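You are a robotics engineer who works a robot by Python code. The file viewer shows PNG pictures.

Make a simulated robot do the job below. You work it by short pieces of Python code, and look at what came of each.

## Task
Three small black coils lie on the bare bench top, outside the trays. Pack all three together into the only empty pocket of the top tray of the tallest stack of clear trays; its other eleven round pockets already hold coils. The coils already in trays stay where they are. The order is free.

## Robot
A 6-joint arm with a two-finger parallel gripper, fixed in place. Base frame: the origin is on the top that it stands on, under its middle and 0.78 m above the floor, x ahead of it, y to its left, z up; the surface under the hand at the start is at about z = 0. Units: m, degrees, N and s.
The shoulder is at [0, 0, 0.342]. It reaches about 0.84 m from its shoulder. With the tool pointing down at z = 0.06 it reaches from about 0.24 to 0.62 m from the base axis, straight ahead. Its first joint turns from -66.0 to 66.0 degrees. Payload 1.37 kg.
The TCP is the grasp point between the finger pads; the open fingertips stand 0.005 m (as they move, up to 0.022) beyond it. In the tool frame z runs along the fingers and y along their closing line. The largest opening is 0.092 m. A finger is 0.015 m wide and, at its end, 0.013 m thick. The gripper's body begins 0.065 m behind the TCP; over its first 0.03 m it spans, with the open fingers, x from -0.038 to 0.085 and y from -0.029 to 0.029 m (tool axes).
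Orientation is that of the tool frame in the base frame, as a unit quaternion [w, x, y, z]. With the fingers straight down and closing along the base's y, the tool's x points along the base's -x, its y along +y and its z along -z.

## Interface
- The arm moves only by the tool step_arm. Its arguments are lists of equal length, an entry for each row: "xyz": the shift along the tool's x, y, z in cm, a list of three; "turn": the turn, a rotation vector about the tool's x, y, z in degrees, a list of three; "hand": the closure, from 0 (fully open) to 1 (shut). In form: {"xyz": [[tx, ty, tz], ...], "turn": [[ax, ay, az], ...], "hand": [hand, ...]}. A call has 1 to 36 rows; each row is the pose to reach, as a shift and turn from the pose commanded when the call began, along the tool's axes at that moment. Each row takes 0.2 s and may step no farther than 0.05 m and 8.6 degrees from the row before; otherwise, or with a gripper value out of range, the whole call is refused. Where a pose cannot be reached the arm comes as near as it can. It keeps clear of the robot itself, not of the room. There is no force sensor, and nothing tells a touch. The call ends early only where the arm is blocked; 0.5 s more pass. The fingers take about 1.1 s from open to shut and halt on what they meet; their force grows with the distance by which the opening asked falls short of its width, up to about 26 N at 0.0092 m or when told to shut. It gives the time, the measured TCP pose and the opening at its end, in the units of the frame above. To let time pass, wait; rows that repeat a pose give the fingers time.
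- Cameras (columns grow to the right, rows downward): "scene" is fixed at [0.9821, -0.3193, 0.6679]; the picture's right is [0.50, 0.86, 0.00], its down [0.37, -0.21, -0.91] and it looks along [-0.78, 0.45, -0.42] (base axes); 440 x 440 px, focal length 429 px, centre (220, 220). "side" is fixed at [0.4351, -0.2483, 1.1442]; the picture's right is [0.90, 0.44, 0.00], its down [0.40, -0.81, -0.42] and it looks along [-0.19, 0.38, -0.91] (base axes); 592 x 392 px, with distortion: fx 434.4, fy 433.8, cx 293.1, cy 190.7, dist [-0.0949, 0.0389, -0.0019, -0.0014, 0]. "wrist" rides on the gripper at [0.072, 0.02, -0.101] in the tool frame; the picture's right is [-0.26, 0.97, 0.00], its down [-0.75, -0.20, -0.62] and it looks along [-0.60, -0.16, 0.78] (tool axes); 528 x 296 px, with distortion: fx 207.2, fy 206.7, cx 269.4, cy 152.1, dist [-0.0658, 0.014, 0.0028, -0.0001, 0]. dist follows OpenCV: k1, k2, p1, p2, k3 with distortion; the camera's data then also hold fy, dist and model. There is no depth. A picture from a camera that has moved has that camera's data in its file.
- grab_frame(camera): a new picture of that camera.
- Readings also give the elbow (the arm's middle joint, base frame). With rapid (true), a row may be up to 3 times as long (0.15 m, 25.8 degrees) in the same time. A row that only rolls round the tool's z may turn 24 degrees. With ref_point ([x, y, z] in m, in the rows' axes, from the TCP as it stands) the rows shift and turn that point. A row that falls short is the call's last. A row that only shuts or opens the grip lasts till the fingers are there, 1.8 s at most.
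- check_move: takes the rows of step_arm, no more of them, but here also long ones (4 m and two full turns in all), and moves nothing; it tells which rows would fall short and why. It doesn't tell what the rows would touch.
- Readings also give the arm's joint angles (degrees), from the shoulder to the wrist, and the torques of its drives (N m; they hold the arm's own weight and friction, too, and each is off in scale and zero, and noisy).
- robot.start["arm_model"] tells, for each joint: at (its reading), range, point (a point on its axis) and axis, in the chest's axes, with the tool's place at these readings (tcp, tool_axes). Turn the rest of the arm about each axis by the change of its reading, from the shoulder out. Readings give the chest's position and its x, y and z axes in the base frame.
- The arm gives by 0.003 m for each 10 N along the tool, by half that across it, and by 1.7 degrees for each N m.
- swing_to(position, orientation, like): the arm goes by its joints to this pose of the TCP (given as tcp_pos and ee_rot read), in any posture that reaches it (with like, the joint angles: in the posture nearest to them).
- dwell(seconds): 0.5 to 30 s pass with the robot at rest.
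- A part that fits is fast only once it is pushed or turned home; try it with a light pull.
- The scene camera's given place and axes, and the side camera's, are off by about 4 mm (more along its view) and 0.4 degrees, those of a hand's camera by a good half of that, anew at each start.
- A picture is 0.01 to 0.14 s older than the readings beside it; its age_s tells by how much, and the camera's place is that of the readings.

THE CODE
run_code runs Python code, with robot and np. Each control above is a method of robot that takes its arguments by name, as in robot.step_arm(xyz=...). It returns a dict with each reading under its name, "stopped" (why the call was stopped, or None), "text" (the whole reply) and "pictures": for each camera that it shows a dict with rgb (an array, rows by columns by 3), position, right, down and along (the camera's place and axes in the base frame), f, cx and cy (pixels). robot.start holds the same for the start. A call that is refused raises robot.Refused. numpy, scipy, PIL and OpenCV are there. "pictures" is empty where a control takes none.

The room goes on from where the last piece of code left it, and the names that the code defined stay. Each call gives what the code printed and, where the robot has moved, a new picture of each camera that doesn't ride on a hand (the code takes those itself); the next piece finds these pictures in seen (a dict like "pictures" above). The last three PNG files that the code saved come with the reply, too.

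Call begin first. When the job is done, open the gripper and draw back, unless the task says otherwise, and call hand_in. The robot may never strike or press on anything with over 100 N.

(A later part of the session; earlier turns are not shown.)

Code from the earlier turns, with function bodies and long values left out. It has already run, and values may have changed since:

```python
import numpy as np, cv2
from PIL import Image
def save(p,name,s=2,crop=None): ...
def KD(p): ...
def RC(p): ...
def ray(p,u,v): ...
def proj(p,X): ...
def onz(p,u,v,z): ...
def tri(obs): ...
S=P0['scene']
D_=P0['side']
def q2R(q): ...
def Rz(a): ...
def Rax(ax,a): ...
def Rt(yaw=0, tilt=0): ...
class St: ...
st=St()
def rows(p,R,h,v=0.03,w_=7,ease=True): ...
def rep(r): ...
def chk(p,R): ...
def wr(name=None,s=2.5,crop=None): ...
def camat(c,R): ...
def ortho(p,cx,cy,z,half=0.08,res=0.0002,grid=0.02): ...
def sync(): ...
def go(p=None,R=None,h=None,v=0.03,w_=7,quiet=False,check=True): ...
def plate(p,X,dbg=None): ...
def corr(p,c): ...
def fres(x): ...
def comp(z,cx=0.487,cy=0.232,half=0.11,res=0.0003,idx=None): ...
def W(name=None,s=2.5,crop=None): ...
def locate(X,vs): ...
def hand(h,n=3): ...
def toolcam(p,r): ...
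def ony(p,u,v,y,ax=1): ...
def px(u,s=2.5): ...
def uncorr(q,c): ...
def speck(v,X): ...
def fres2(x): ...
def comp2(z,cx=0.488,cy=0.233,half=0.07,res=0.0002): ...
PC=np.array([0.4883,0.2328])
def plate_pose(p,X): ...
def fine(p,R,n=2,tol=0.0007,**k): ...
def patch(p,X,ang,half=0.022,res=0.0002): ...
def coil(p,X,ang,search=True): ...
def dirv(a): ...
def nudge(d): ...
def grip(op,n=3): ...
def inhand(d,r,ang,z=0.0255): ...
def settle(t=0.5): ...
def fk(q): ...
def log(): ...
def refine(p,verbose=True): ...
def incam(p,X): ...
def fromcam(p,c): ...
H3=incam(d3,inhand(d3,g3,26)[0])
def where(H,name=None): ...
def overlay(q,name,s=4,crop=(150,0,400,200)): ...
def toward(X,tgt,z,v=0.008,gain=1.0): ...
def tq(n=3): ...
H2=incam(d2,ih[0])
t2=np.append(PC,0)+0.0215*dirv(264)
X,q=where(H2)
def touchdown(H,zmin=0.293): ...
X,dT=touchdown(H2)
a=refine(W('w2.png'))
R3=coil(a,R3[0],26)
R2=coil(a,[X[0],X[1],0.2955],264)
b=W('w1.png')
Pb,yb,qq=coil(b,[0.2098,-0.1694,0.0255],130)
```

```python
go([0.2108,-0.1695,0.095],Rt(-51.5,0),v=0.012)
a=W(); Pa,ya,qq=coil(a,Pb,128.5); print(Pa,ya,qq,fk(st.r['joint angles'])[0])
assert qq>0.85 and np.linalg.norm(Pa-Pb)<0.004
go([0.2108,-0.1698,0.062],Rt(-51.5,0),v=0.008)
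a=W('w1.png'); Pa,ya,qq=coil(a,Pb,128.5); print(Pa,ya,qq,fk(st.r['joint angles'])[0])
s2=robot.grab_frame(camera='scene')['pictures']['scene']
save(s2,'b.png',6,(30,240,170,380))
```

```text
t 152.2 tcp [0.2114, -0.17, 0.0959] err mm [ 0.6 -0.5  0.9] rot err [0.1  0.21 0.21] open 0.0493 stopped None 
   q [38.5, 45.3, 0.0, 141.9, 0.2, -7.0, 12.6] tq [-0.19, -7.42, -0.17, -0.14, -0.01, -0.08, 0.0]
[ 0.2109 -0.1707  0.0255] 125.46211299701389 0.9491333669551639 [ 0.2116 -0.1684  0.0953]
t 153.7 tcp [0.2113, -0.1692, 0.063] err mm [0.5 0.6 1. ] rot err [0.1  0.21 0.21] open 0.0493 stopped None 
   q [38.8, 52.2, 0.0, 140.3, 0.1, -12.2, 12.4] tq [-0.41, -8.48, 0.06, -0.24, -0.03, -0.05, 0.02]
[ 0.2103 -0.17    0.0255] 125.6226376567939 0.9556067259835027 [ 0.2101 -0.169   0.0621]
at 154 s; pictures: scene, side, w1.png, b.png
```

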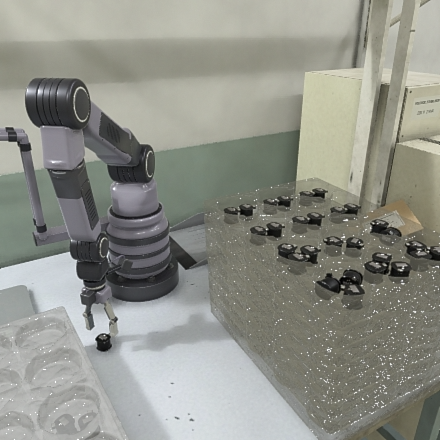

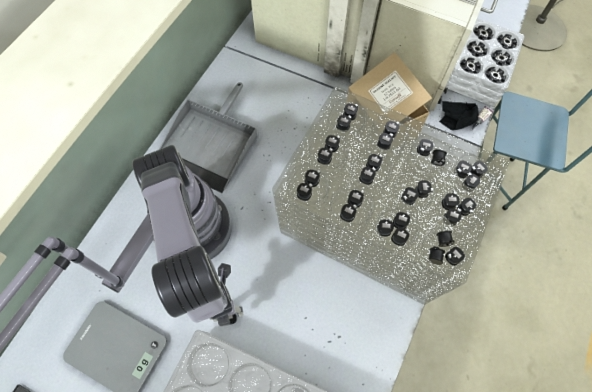

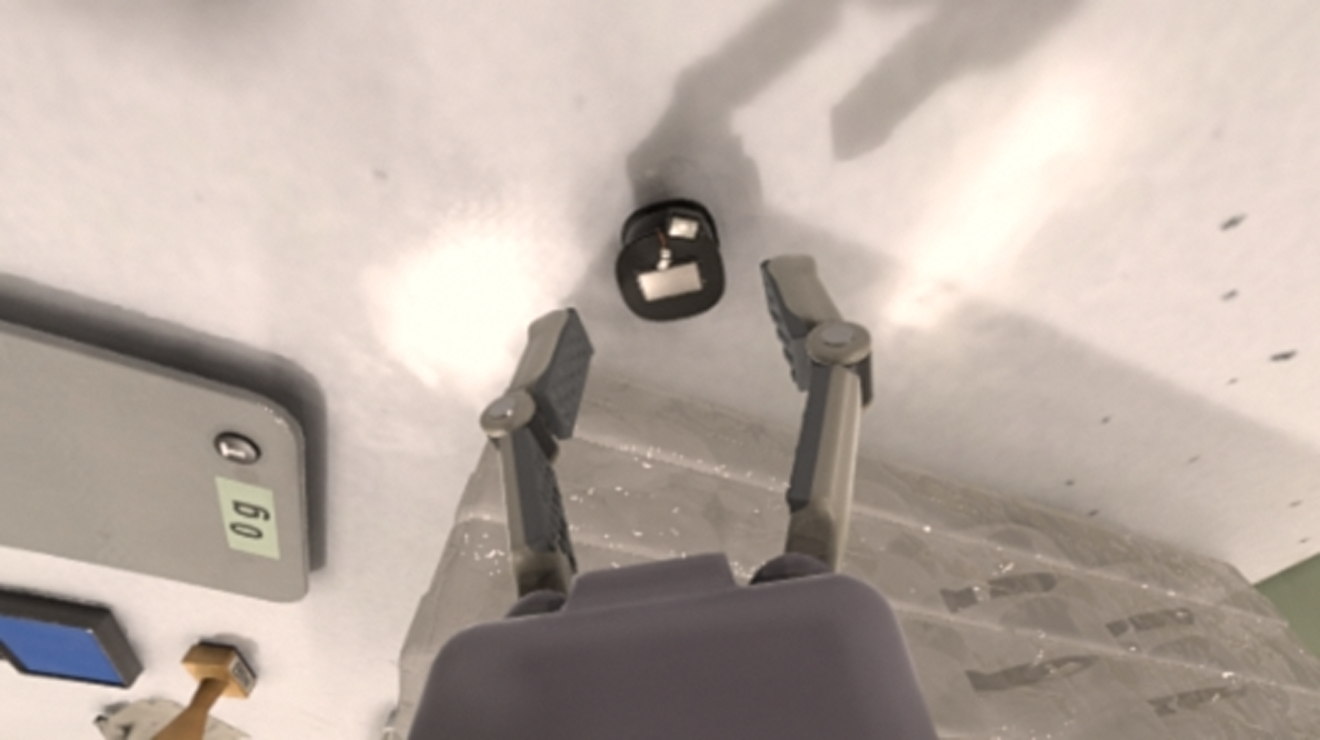

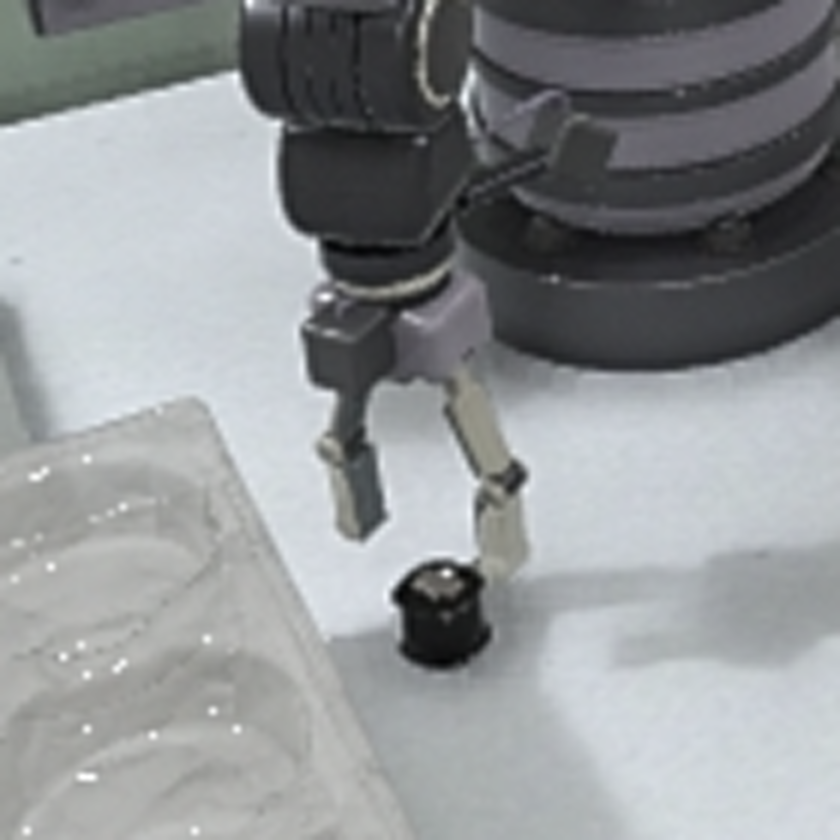

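```python
go([0.2115,-0.1712,0.037],Rt(-53.5,0),v=0.006)
d=W(); Pd,yd,qq=coil(d,Pa,126); f=fk(st.r['joint angles'])[0]; off=st.R.T@(Pd-f); print(Pd,yd,qq,f,'coil-tcp in tool',off)
assert qq>0.75 and abs(off[0])<0.0035 and abs(off[1])<0.003
grip(0.037,2); grip(0.024,4); g1=st.r
d1=W('w1.png',6,(190,70,370,200)); ih=inhand(d1,g1,126); print(ih,fk(g1['joint angles'])[0]); H1=incam(d1,ih[0]); print(H1,H2,H3)
go(st.p+[0,0.002,0.05],v=0.01)
go([0.225,-0.155,0.19],v=0.025)
e=W('w2.png',6,(190,70,370,200))
```

```text
t 155.5 tcp [0.2114, -0.1711, 0.0366] err mm [-0.1  0.1 -0.4] rot err [ 0.1   0.2  -0.09] open 0.0493 stopped None 
   q [38.9, 57.2, 0.0, 138.1, 0.1, -15.1, 14.6] tq [-0.32, -8.33, 0.06, -0.08, -0.02, -0.06, 0.01]
[ 0.2113 -0.17    0.0255] 125.47985796280881 0.9468484706486137 [ 0.2117 -0.171   0.0369] coil-tcp in tool [0.001  0.0003 0.0114]
t 156.3 tcp [0.2114, -0.1711, 0.0365] err mm [-0.1  0.1 -0.5] rot err [ 0.1   0.2  -0.09] open 0.0371 stopped None 
   q [38.9, 57.3, 0.0, 138.1, 0.1, -15.1, 14.6] tq [-0.23, -8.52, 0.03, 0.1, -0.03, 0.0, -0.01]
t 157.7 tcp [0.2114, -0.1711, 0.0366] err mm [-0.1  0.1 -0.4] rot err [ 0.1   0.2  -0.09] open 0.032 stopped None 
   q [38.9, 57.2, 0.0, 138.1, 0.0, -15.1, 14.7] tq [-0.26, -8.48, -0.15, 0.07, 0.0, -0.02, 0.01]
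(array([ 0.2125, -0.1695,  0.0255]), np.float64(128.22229813957213), np.float64(0.9508047047584038), array([0.0007, 0.0019, 0.0111])) [ 0.2118 -0.1709  0.0369]
[-0.0009 -0.015   0.1297] [-0.0014 -0.0157  0.1294] [-0.0005 -0.0126  0.1306]
t 159.7 tcp [0.2121, -0.169, 0.0872] err mm [0.6 0.2 0.2] rot err [ 0.1   0.2  -0.09] open 0.032 stopped None 
   q [38.6, 47.0, 0.0, 141.5, 0.1, -8.2, 15.0] tq [-0.19, -8.01, 0.06, -0.2, -0.01, -0.01, 0.01]
t 161.5 tcp [0.2263, -0.1545, 0.1912] err mm [1.3 0.5 1.2] rot err [ 0.1   0.2  -0.09] open 0.032 stopped None 
   q [34.4, 25.5, 0.0, 141.6, 0.0, 13.2, 19.3] tq [-0.41, -6.27, 0.1, -1.73, 0.05, -0.04, 0.01]
at 162 s; pictures: scene, side, w1.png, w2.png
```

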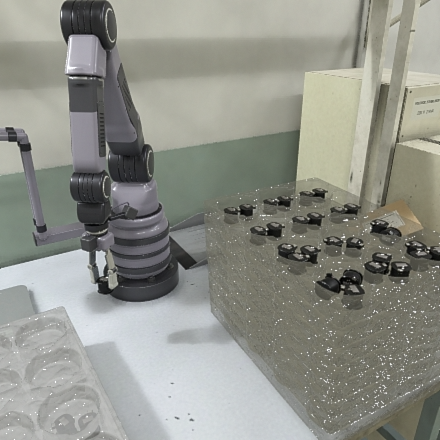

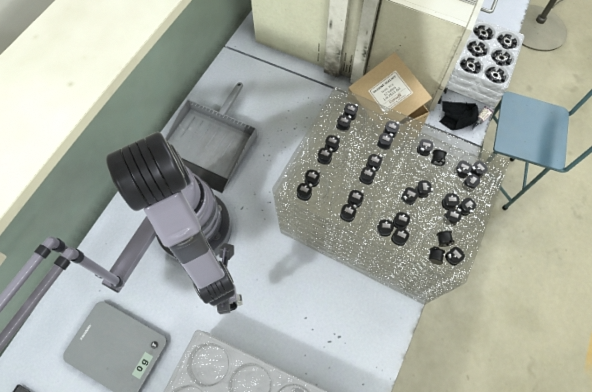

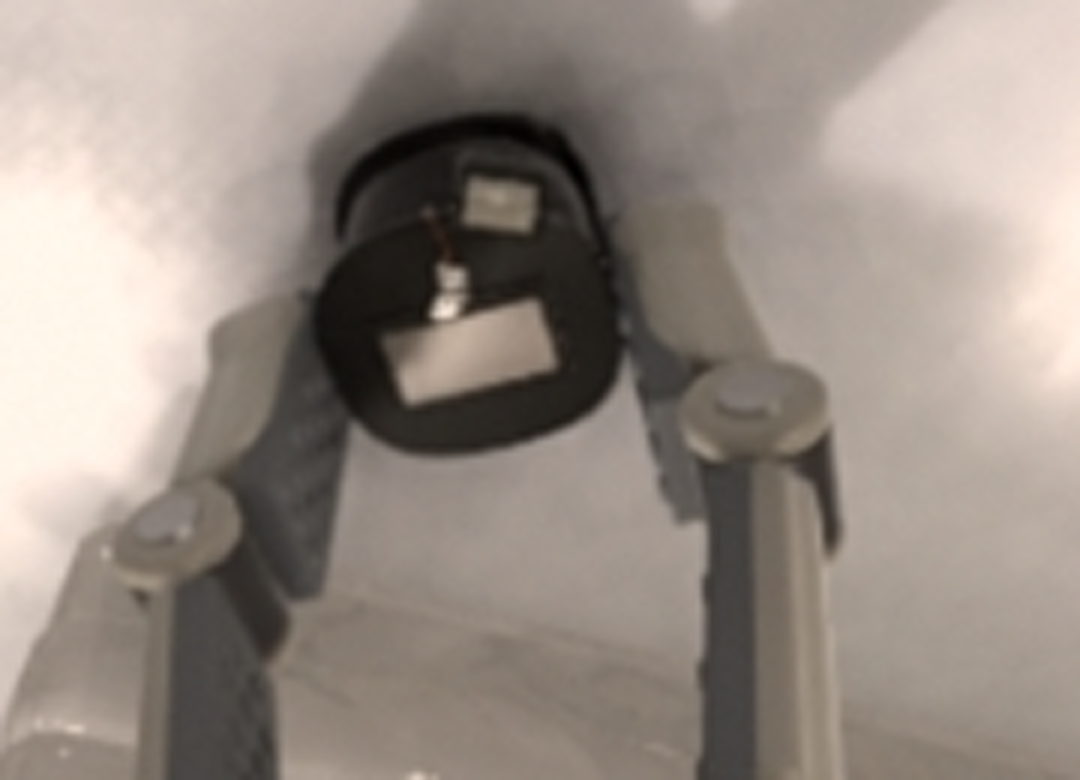

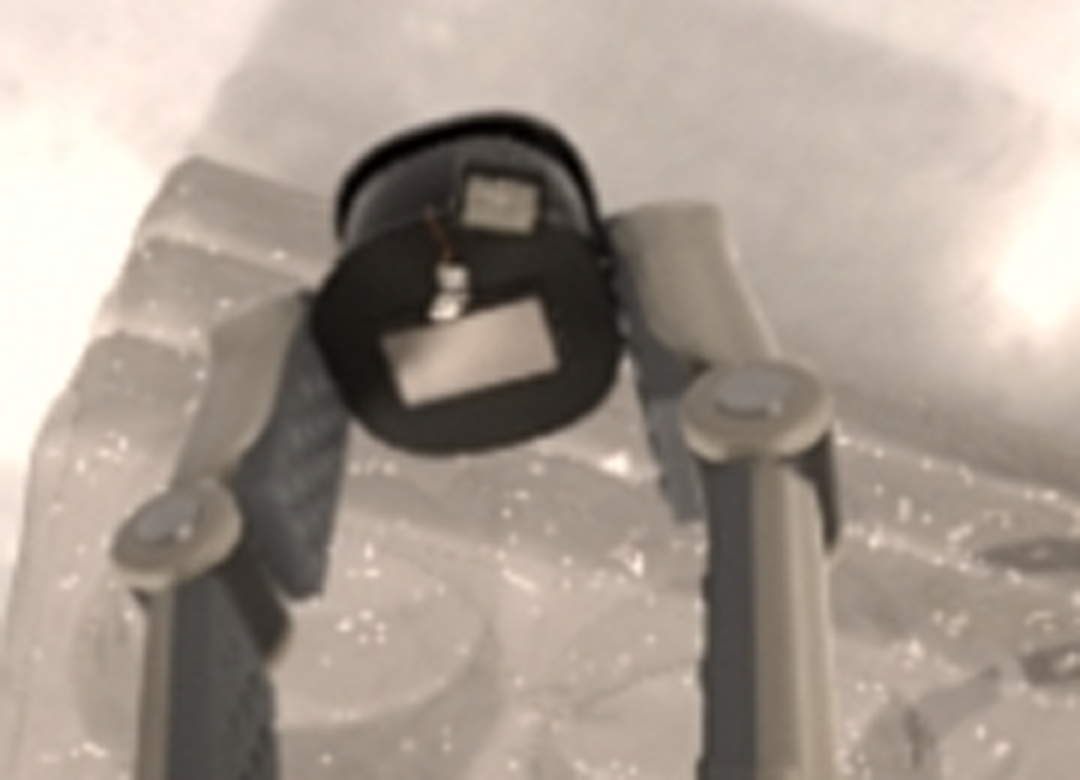

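```python
go([0.33,-0.10,0.39],Rt(-40,0),quiet=True)
go([0.43,0.12,0.39],Rt(-36,0),quiet=True)
t1=np.append(PC,0)+0.0215*dirv(144.5)
c=t1+0.0015*dirv(-36)
go([c[0],c[1],0.385],Rt(-36,0),quiet=True)
go([c[0],c[1],0.35],Rt(-36,0),v=0.015)
X,q=where(H1); print(t1,np.linalg.norm((t1-R3[0])[:2]),np.linalg.norm((t1-R2[0])[:2]))
toward(X,t1,0.327); X,q=where(H1); overlay(q,'o1.png',4,(120,0,420,220))
print(coil(q,R3[0],25),coil(q,R2[0],264))
s2=robot.grab_frame(camera='scene')['pictures']['scene']
save(s2,'b.png',8,(280,180,410,290))
```

```text
t 169.5 tcp [0.4718, 0.2438, 0.3479] err mm [-0.2 -0.6 -2.1] rot err [-0.11  0.04 -0.  ] open 0.032 stopped None 
   q [-27.4, 39.9, 0.0, 67.3, 0.0, 72.9, 63.5] tq [-0.22, -10.57, 0.04, -3.73, -0.03, -0.04, 0.0]
[('r2c', array([ 0.6, -1. ])), ('r3a', array([-0.1,  0.9])), ('r4a', array([-0.1, -0. ])), ('r4b', array([-0.6,  0.9])), ('r4e', array([-0.3, -0.8])), ('r4f', array([-0.3, -0.4]))]
coil plate [0.4702 0.2468 0.3386] (raw [0.4706 0.2463 0.3381] ) from pocket centre: r 0.0229 at 142.2 deg fk [0.4714 0.2443 0.3493]
[0.4708 0.2453 0.    ] 0.036759988435332076 0.03687439020276158
t 170.7 tcp [0.473, 0.2421, 0.3376] err mm [ 0.4 -0.8 -0.8] rot err [ 0.  0. -0.] open 0.032 stopped None 
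   q [-27.2, 40.4, 0.0, 68.8, 0.0, 70.8, 63.3] tq [-0.51, -11.21, 0.12, -3.29, 0.0, -0.08, 0.03]
[('r2c', array([ 1.4, -1.6])), ('r3a', array([0.5, 1. ])), ('r4a', array([-0.1, -0.7])), ('r4b', array([-0.9,  0.3])), ('r4e', array([-0.4, -1.7])), ('r4f', array([-0.5, -1.3]))]
coil plate [0.4711 0.2452 0.3266] (raw [0.4722 0.2439 0.3255] ) from pocket centre: r 0.0212 at 144.1 deg fk [0.4727 0.2429 0.3374]
(array([0.4989, 0.2562, 0.2955]), np.float64(41.10574800862878), np.float64(0.44277039286741526)) (array([0.4859, 0.2114, 0.2955]), np.float64(264.3720466565613), np.float64(0.5022544250509442))
at 171 s; pictures: scene, side, o1.png, b.png
```

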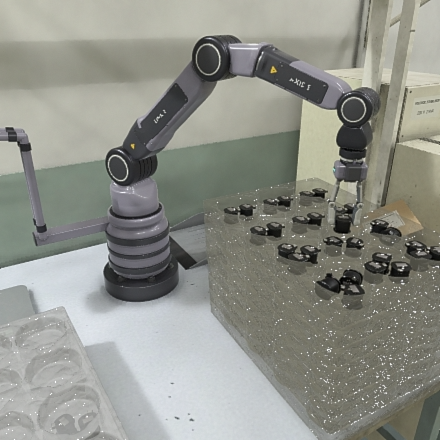

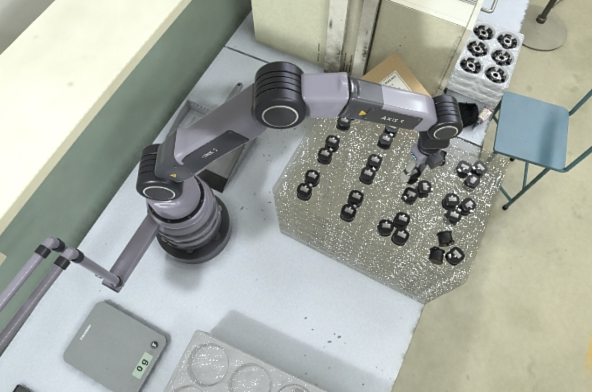

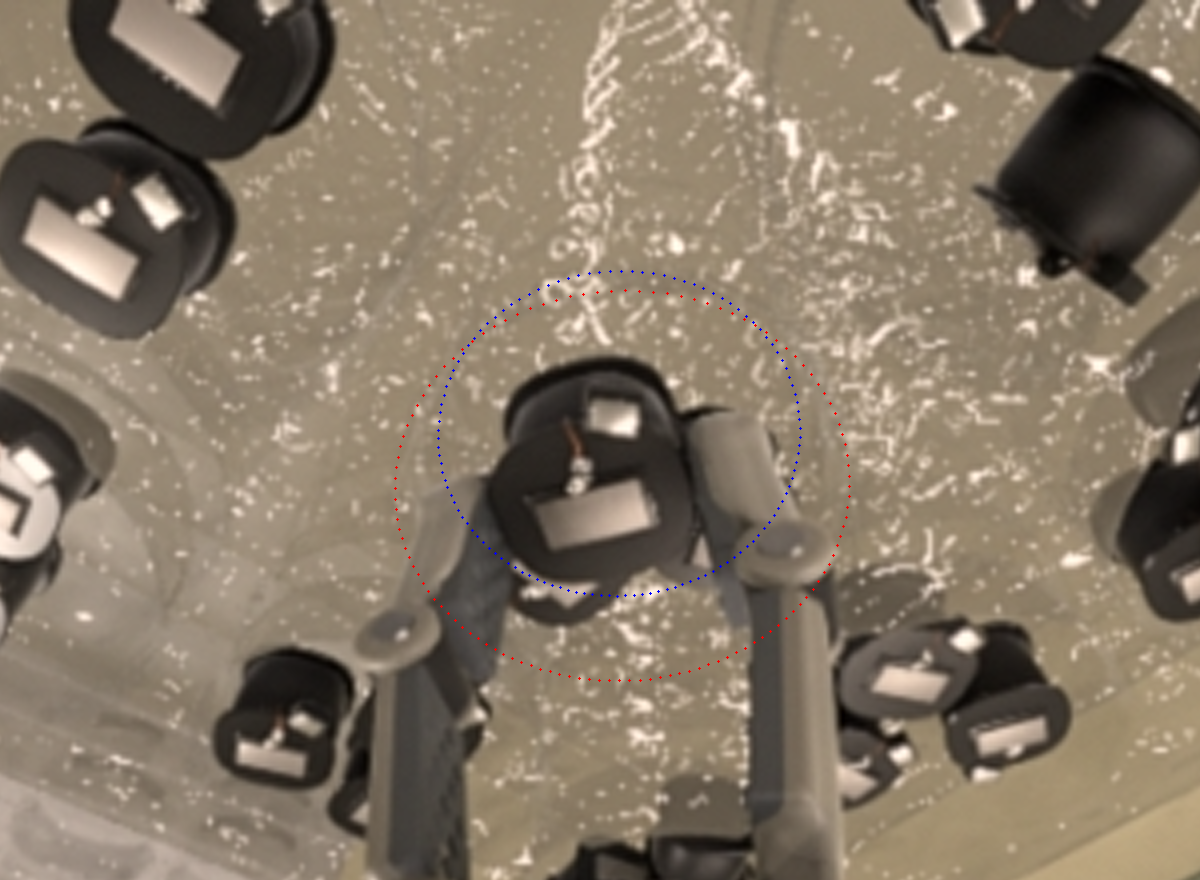

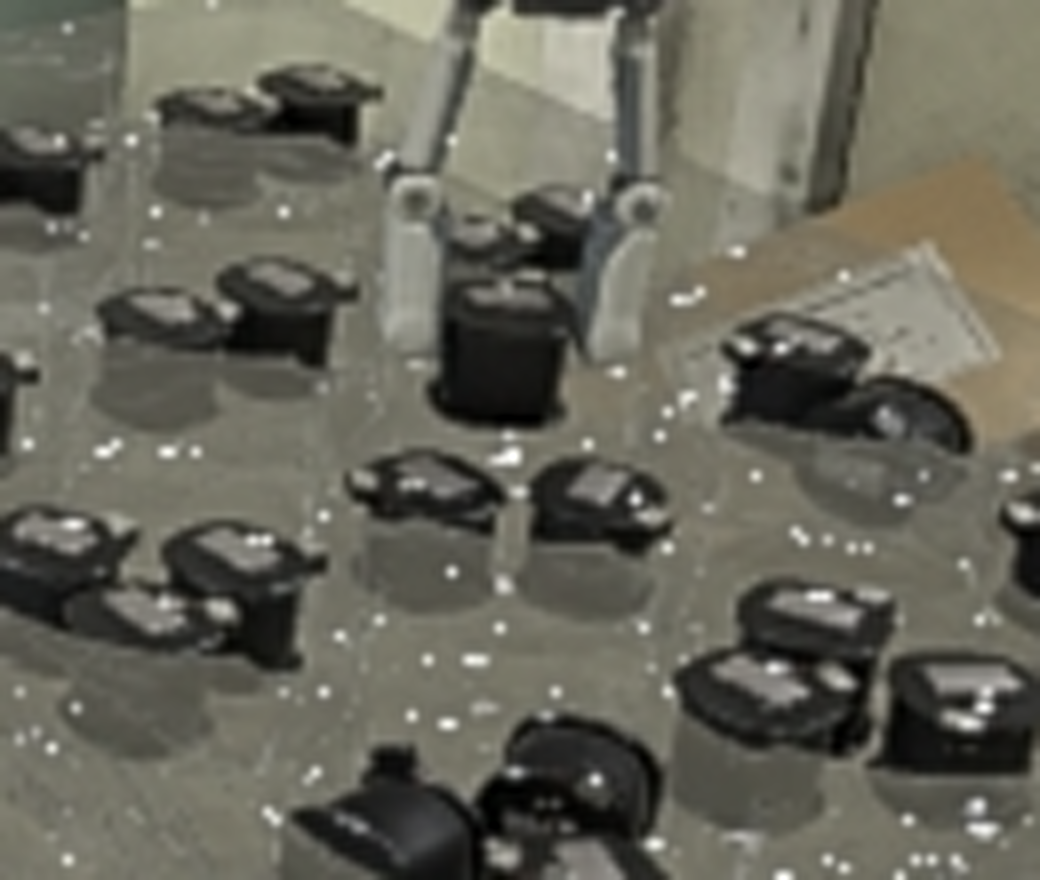

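```python
t1=np.append(PC,0)+0.022*dirv(144.5)
T0=tq(2)
toward(X,t1,0.316,v=0.004,gain=0.8); X,q=where(H1); dT=tq(2)-T0; print(dT); assert dT[1]<1.0
toward(X,t1,0.301,v=0.004,gain=0.7); X,q=where(H1); dT=tq(2)-T0; print(dT)
overlay(q,'o1.png',4,(120,0,420,220))
print(coil(q,R3[0],25),coil(q,R2[0],264))
```

```text
t 173.1 tcp [0.4729, 0.2441, 0.3269] err mm [ 0.9  1.  -0.9] rot err [ 0.  0. -0.] open 0.032 stopped None 
   q [-27.3, 40.8, 0.0, 70.1, 0.0, 69.1, 63.4] tq [-0.79, -10.23, -0.01, -3.81, 0.01, -0.02, 0.06]
[('r2a', array([-0.2, -3.4])), ('r2c', array([ 1.7, -1.7])), ('r3a', array([1.5, 0.6])), ('r4a', array([ 1.6, -0.3])), ('r4b', array([1. , 0.8])), ('r4d', array([ 1.6, -0.9])), ('r4e', array([ 1.2, -0.6])), ('r4f', array([ 1.2, -0.4]))]
coil plate [0.4704 0.2457 0.3161] (raw [0.4721 0.2449 0.3161] ) from pocket centre: r 0.0220 at 144.3 deg fk [0.472  0.2436 0.3275]
[ 0.02  -0.28  -0.09  -0.005  0.005 -0.01  -0.015]
t 175.5 tcp [0.4729, 0.2438, 0.3126] err mm [ 0.9  0.7 -0.2] rot err [ 0.  0. -0.] open 0.032 stopped None 
   q [-27.2, 41.7, 0.0, 71.5, 0.0, 66.9, 63.3] tq [-0.05, -10.71, 0.13, -3.18, 0.0, -0.08, 0.03]
[('r2a', array([ 0.3, -3. ])), ('r2c', array([ 0.9, -2.4])), ('r3a', array([ 0.8, -0. ])), ('r3c', array([-2.1,  5. ])), ('r4a', array([ 0.8, -0.8])), ('r4b', array([-0. ,  0.4])), ('r4c', array([ 0.4, -1.4])), ('r4d', array([ 0.5, -1.5])), ('r4f', array([ 0.1, -0.8]))]
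coil plate [0.4714 0.2454 0.3017] (raw [0.4722 0.244  0.3017] ) from pocket centre: r 0.0211 at 143.4 deg fk [0.4728 0.243  0.3124]
[ 0.01  -0.245 -0.035  0.1   -0.015  0.02   0.   ]
(array([0.5125, 0.2337, 0.2955]), np.float64(34.41754066146214), np.float64(0.43701412012416013)) (array([0.4858, 0.2131, 0.2955]), np.float64(265.43492166925273), np.float64(0.939721846925928))
at 177 s; pictures: scene, side, o1.png
```

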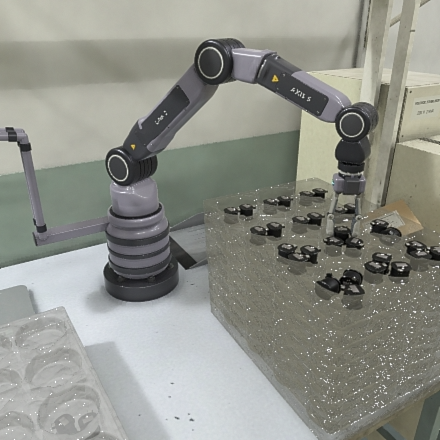

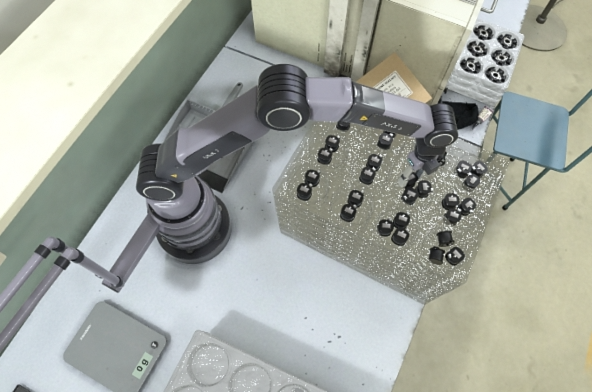

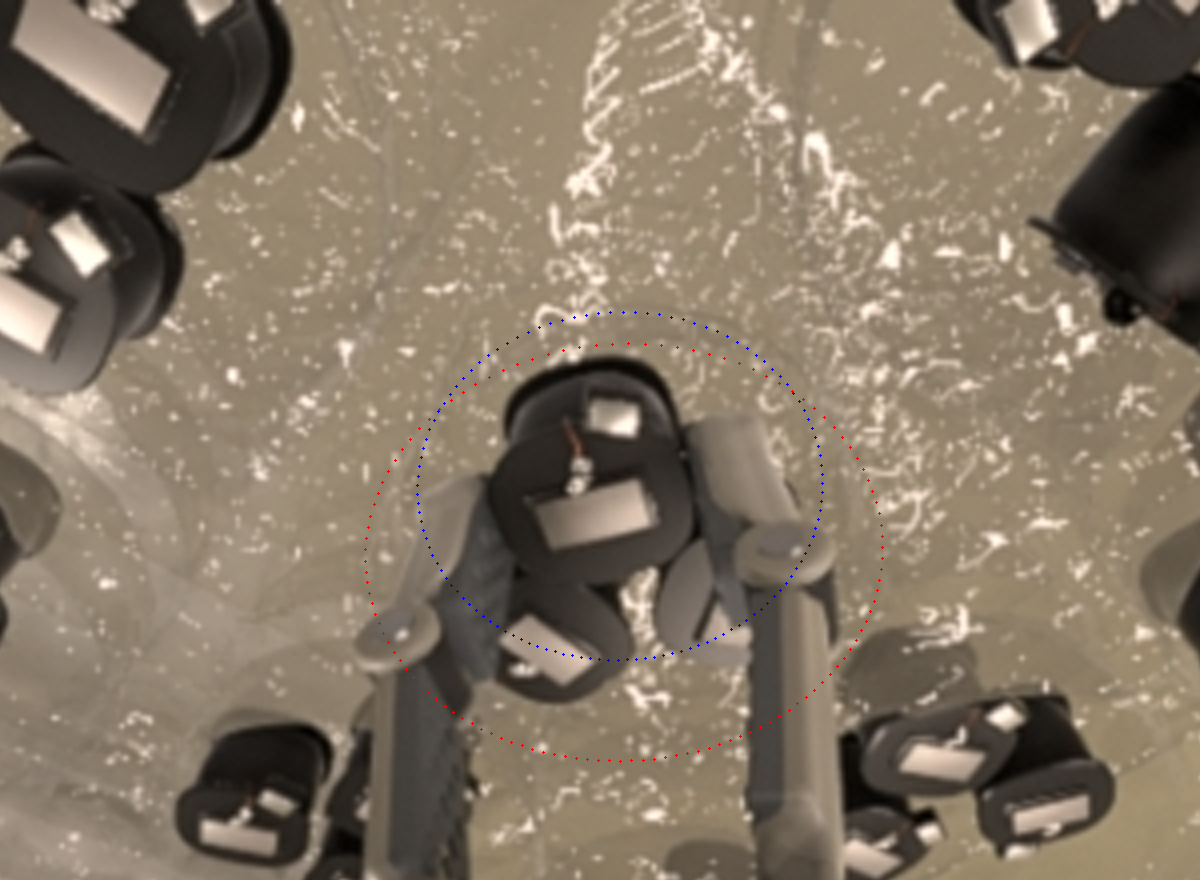

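```python
X,dT=touchdown(H1,0.2925)
assert X[2]<0.2975
go(st.p+[0,0,0.0008],quiet=True)
grip(0.0365,4)
a=W('w1.png',6,(190,70,370,200))
go(st.p+[0,0,0.025],v=0.006)
go(st.p+[0,0,0.04],v=0.015,quiet=True)
go([0.485,0.215,0.385],Rt(0,15),h=0)
a=refine(W('w2.png')); R3=coil(a,R3[0],26); R2=coil(a,R2[0],264); R1=coil(a,[X[0],X[1],0.2955],144); print(R3,R2,R1)
overlay(a,'o1.png',6,(190,20,390,190))
```

```text
cmd z 0.3113 fk [0.4723 0.2437 0.311 ] plate [0.4711 0.2458 0.3   ] dT [-0.03  0.09  0.04  0.04 -0.01  0.   -0.02]
cmd z 0.3098 fk [0.472  0.2436 0.3092] plate [0.4706 0.246  0.2988] dT [-0.13 -0.01  0.09  0.03 -0.01  0.02 -0.01]
cmd z 0.3083 fk [0.472  0.2436 0.3073] plate [0.4711 0.2459 0.2964] dT [-0.02 -0.2   0.05 -0.03  0.02  0.   -0.01]
cmd z 0.3068 fk [0.4722 0.2437 0.3068] plate [0.4709 0.2458 0.2953] dT [ 0.08 -0.1   0.03 -0.04 -0.01  0.02  0.01]
cmd z 0.3053 fk [0.472  0.2436 0.3054] plate [0.4707 0.2457 0.2945] dT [-0.1   0.54  0.08  0.18  0.   -0.01  0.01]
cmd z 0.3038 fk [0.4723 0.2437 0.3054] plate [0.4707 0.2457 0.2944] dT [-0.11  1.93  0.06  0.75  0.   -0.09  0.  ]
t 188.1 tcp [0.4712, 0.2433, 0.3027] err mm [-0.8  0.2 -1.9] rot err [ 0.  0. -0.] open 0.036 stopped None 
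   q [-27.3, 42.1, 0.0, 72.6, 0.0, 65.3, 63.4] tq [-0.34, -10.68, -0.06, -3.43, 0.01, -0.01, 0.01]
t 190.0 tcp [0.4726, 0.2437, 0.3298] err mm [0.6 0.6 0.2] rot err [ 0.  0. -0.] open 0.036 stopped None 
   q [-27.3, 40.9, 0.0, 69.5, 0.0, 69.6, 63.4] tq [-0.65, -10.32, 0.1, -3.6, 0.01, 0.05, 0.04]
t 193.1 tcp [0.4865, 0.2158, 0.3845] err mm [ 1.5  0.8 -0.5] rot err [ 0.21  0.17 -0.14] open 0.0919 stopped None 
   q [-21.8, 50.4, 0.0, 40.8, 6.0, 102.7, 22.4] tq [-0.14, -11.67, -0.03, -3.59, 0.1, 0.14, 0.03]
[('r2a', array([-0. ,  0.6])), ('r3a', array([-0.1,  0.4])), ('r3b', array([-0.2,  0.4])), ('r3d', array([-0.1,  0.4])), ('r4a', array([-0.1,  0.3])), ('r4b', array([-0. ,  0.3])), ('r4c', array([-0.2,  0.2])), ('r4e', array([-0.1,  0.2]))]
(array([0.5079, 0.2419, 0.2955]), np.float64(26.38661772244382), np.float64(0.9796739283404265)) (array([0.4862, 0.2119, 0.2955]), np.float64(263.88938472549154), np.float64(0.9837016409644688)) (array([0.4706, 0.2454, 0.2955]), np.float64(144.33375630487004), np.float64(0.9883915746134605))
at 193 s; pictures: scene, side, w1.png, w2.png, o1.png
```

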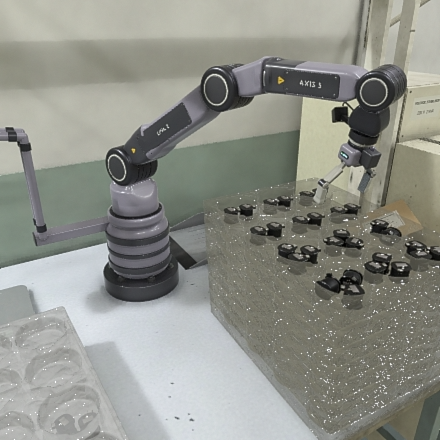

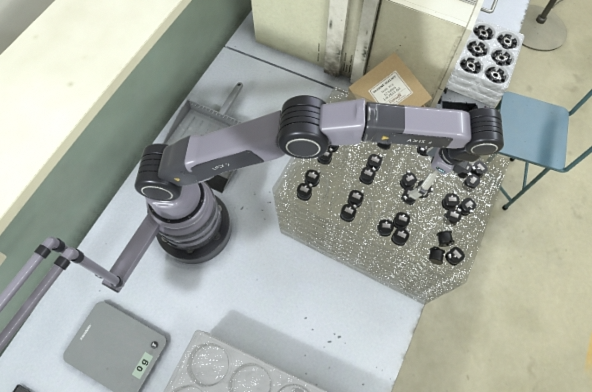

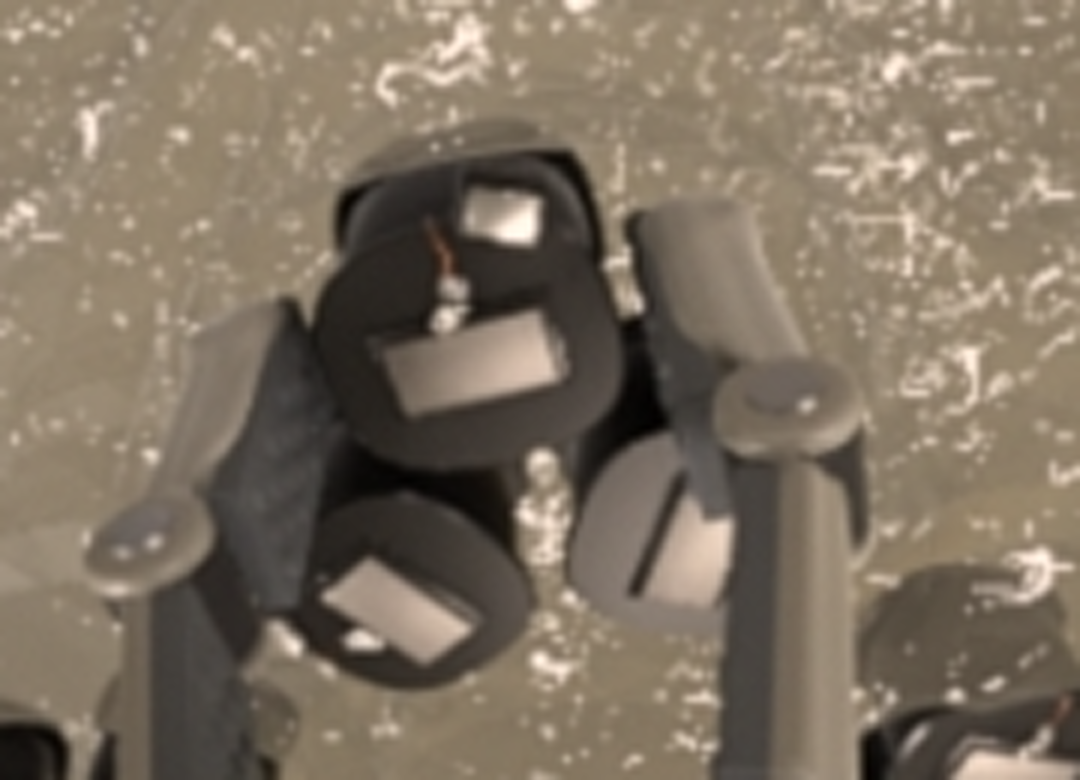

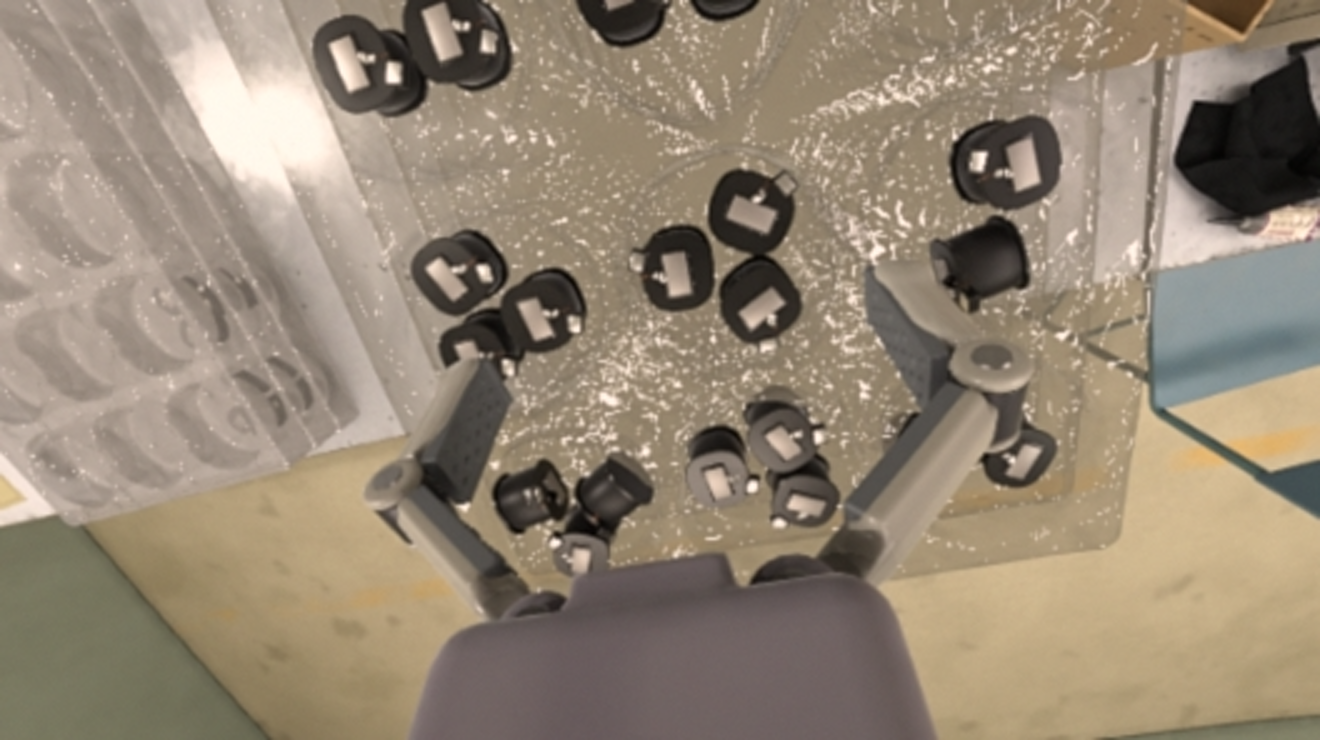

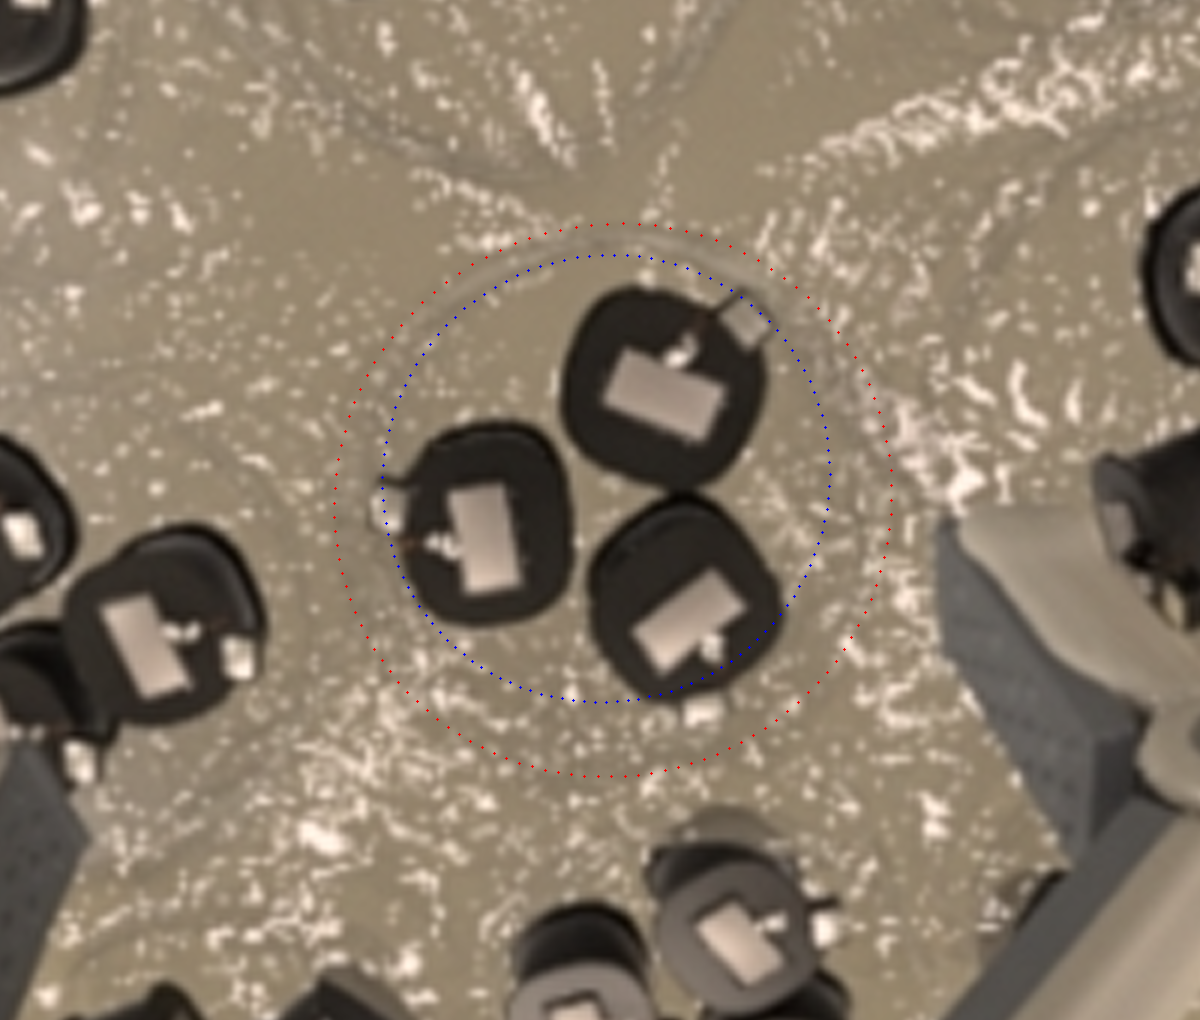

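```python
go([0.43,0.16,0.48],Rt(0,5),quiet=True)
go([0.3265,-0.11,0.60],Rt(0,0))
settle(3)
s2=robot.grab_frame(camera='scene')['pictures']['scene']; d2_=robot.grab_frame(camera='side')['pictures']['side']
save(np.hstack([S['rgb'],s2['rgb']]),'a.png',1.8)
save(np.hstack([D_['rgb'][70:320,270:520],d2_['rgb'][70:320,270:520]]),'b.png',3)
df=np.abs(cv2.GaussianBlur(D_['rgb'],(0,0),1).astype(float)-cv2.GaussianBlur(d2_['rgb'],(0,0),1)).mean(2)
save(np.clip(df*4,0,255).astype(np.uint8),'c.png',2)
```

```text
t 197.8 tcp [0.3259, -0.1117, 0.5995] err mm [-0.6 -1.7 -0.5] rot err [0.   0.23 0.  ] open 0.0919 stopped None 
   q [18.7, 8.2, 0.0, 67.0, -0.1, 105.0, -18.7] tq [-0.39, -5.64, -0.07, -3.08, -0.1, -0.05, 0.04]
at 201 s; pictures: scene, side, a.png, b.png, c.png
```

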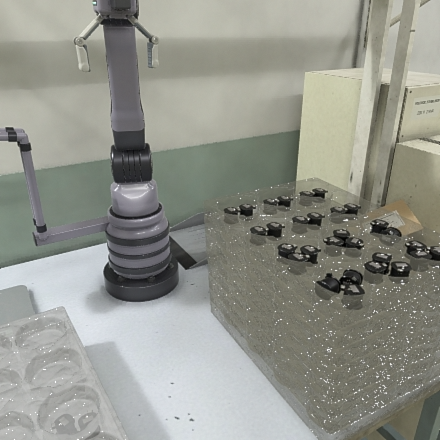

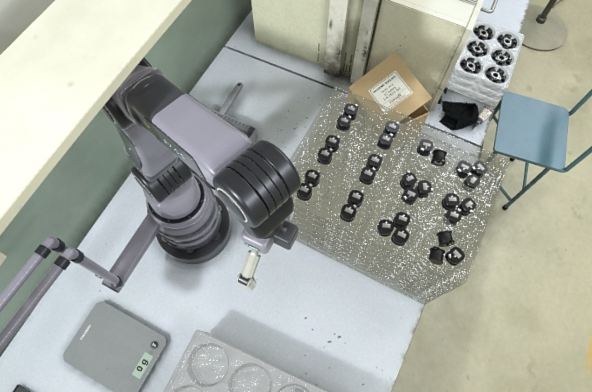

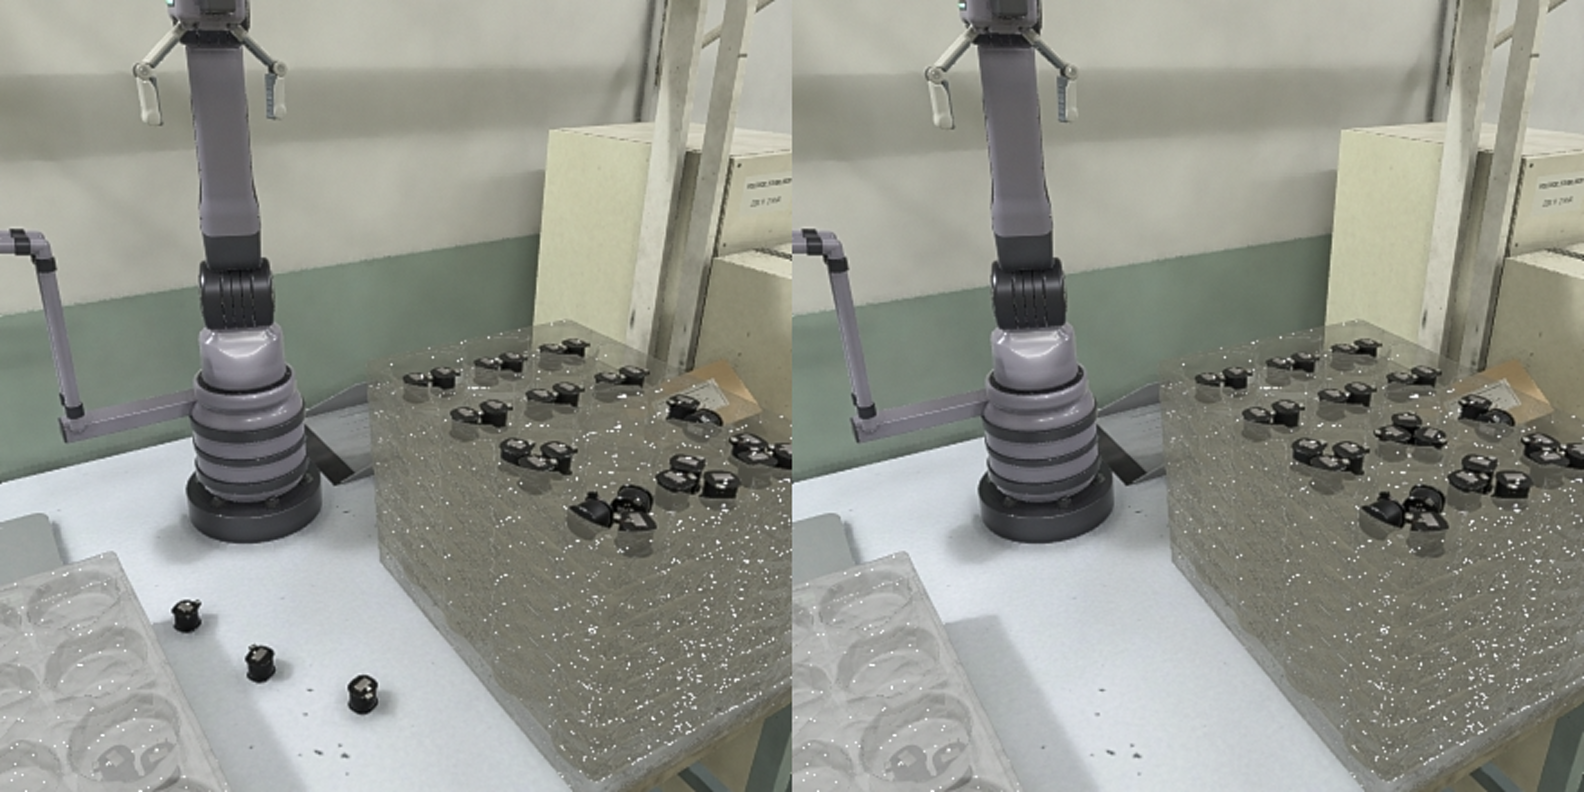

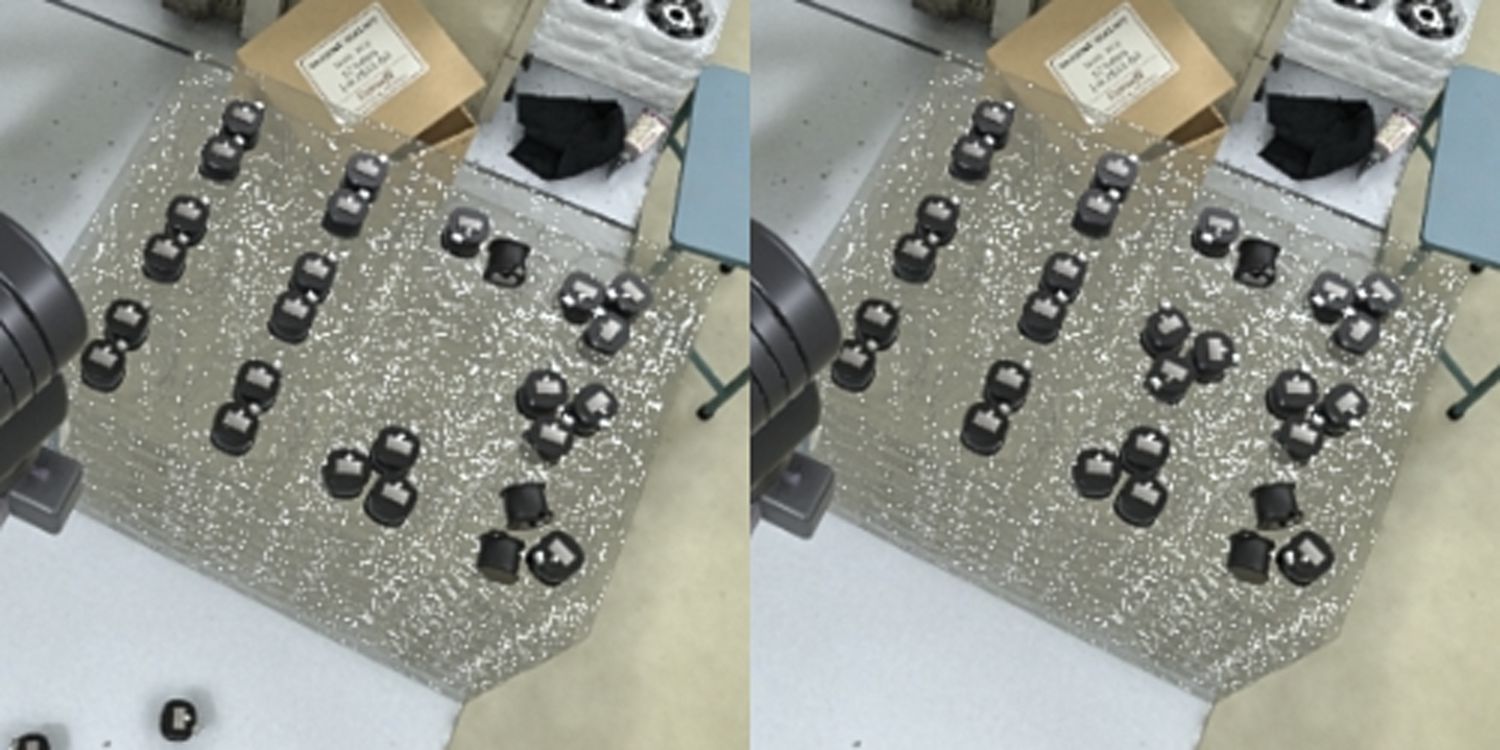

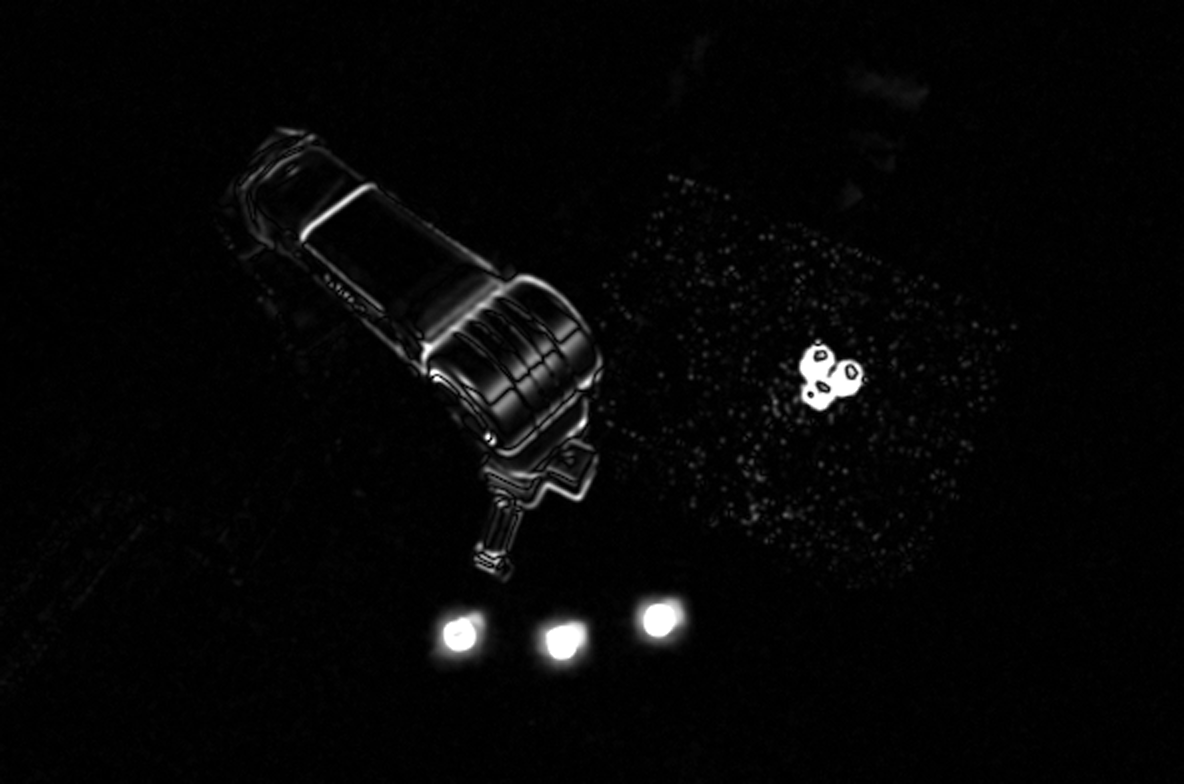

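Request:
hand_in()

```text
Handed in.
```

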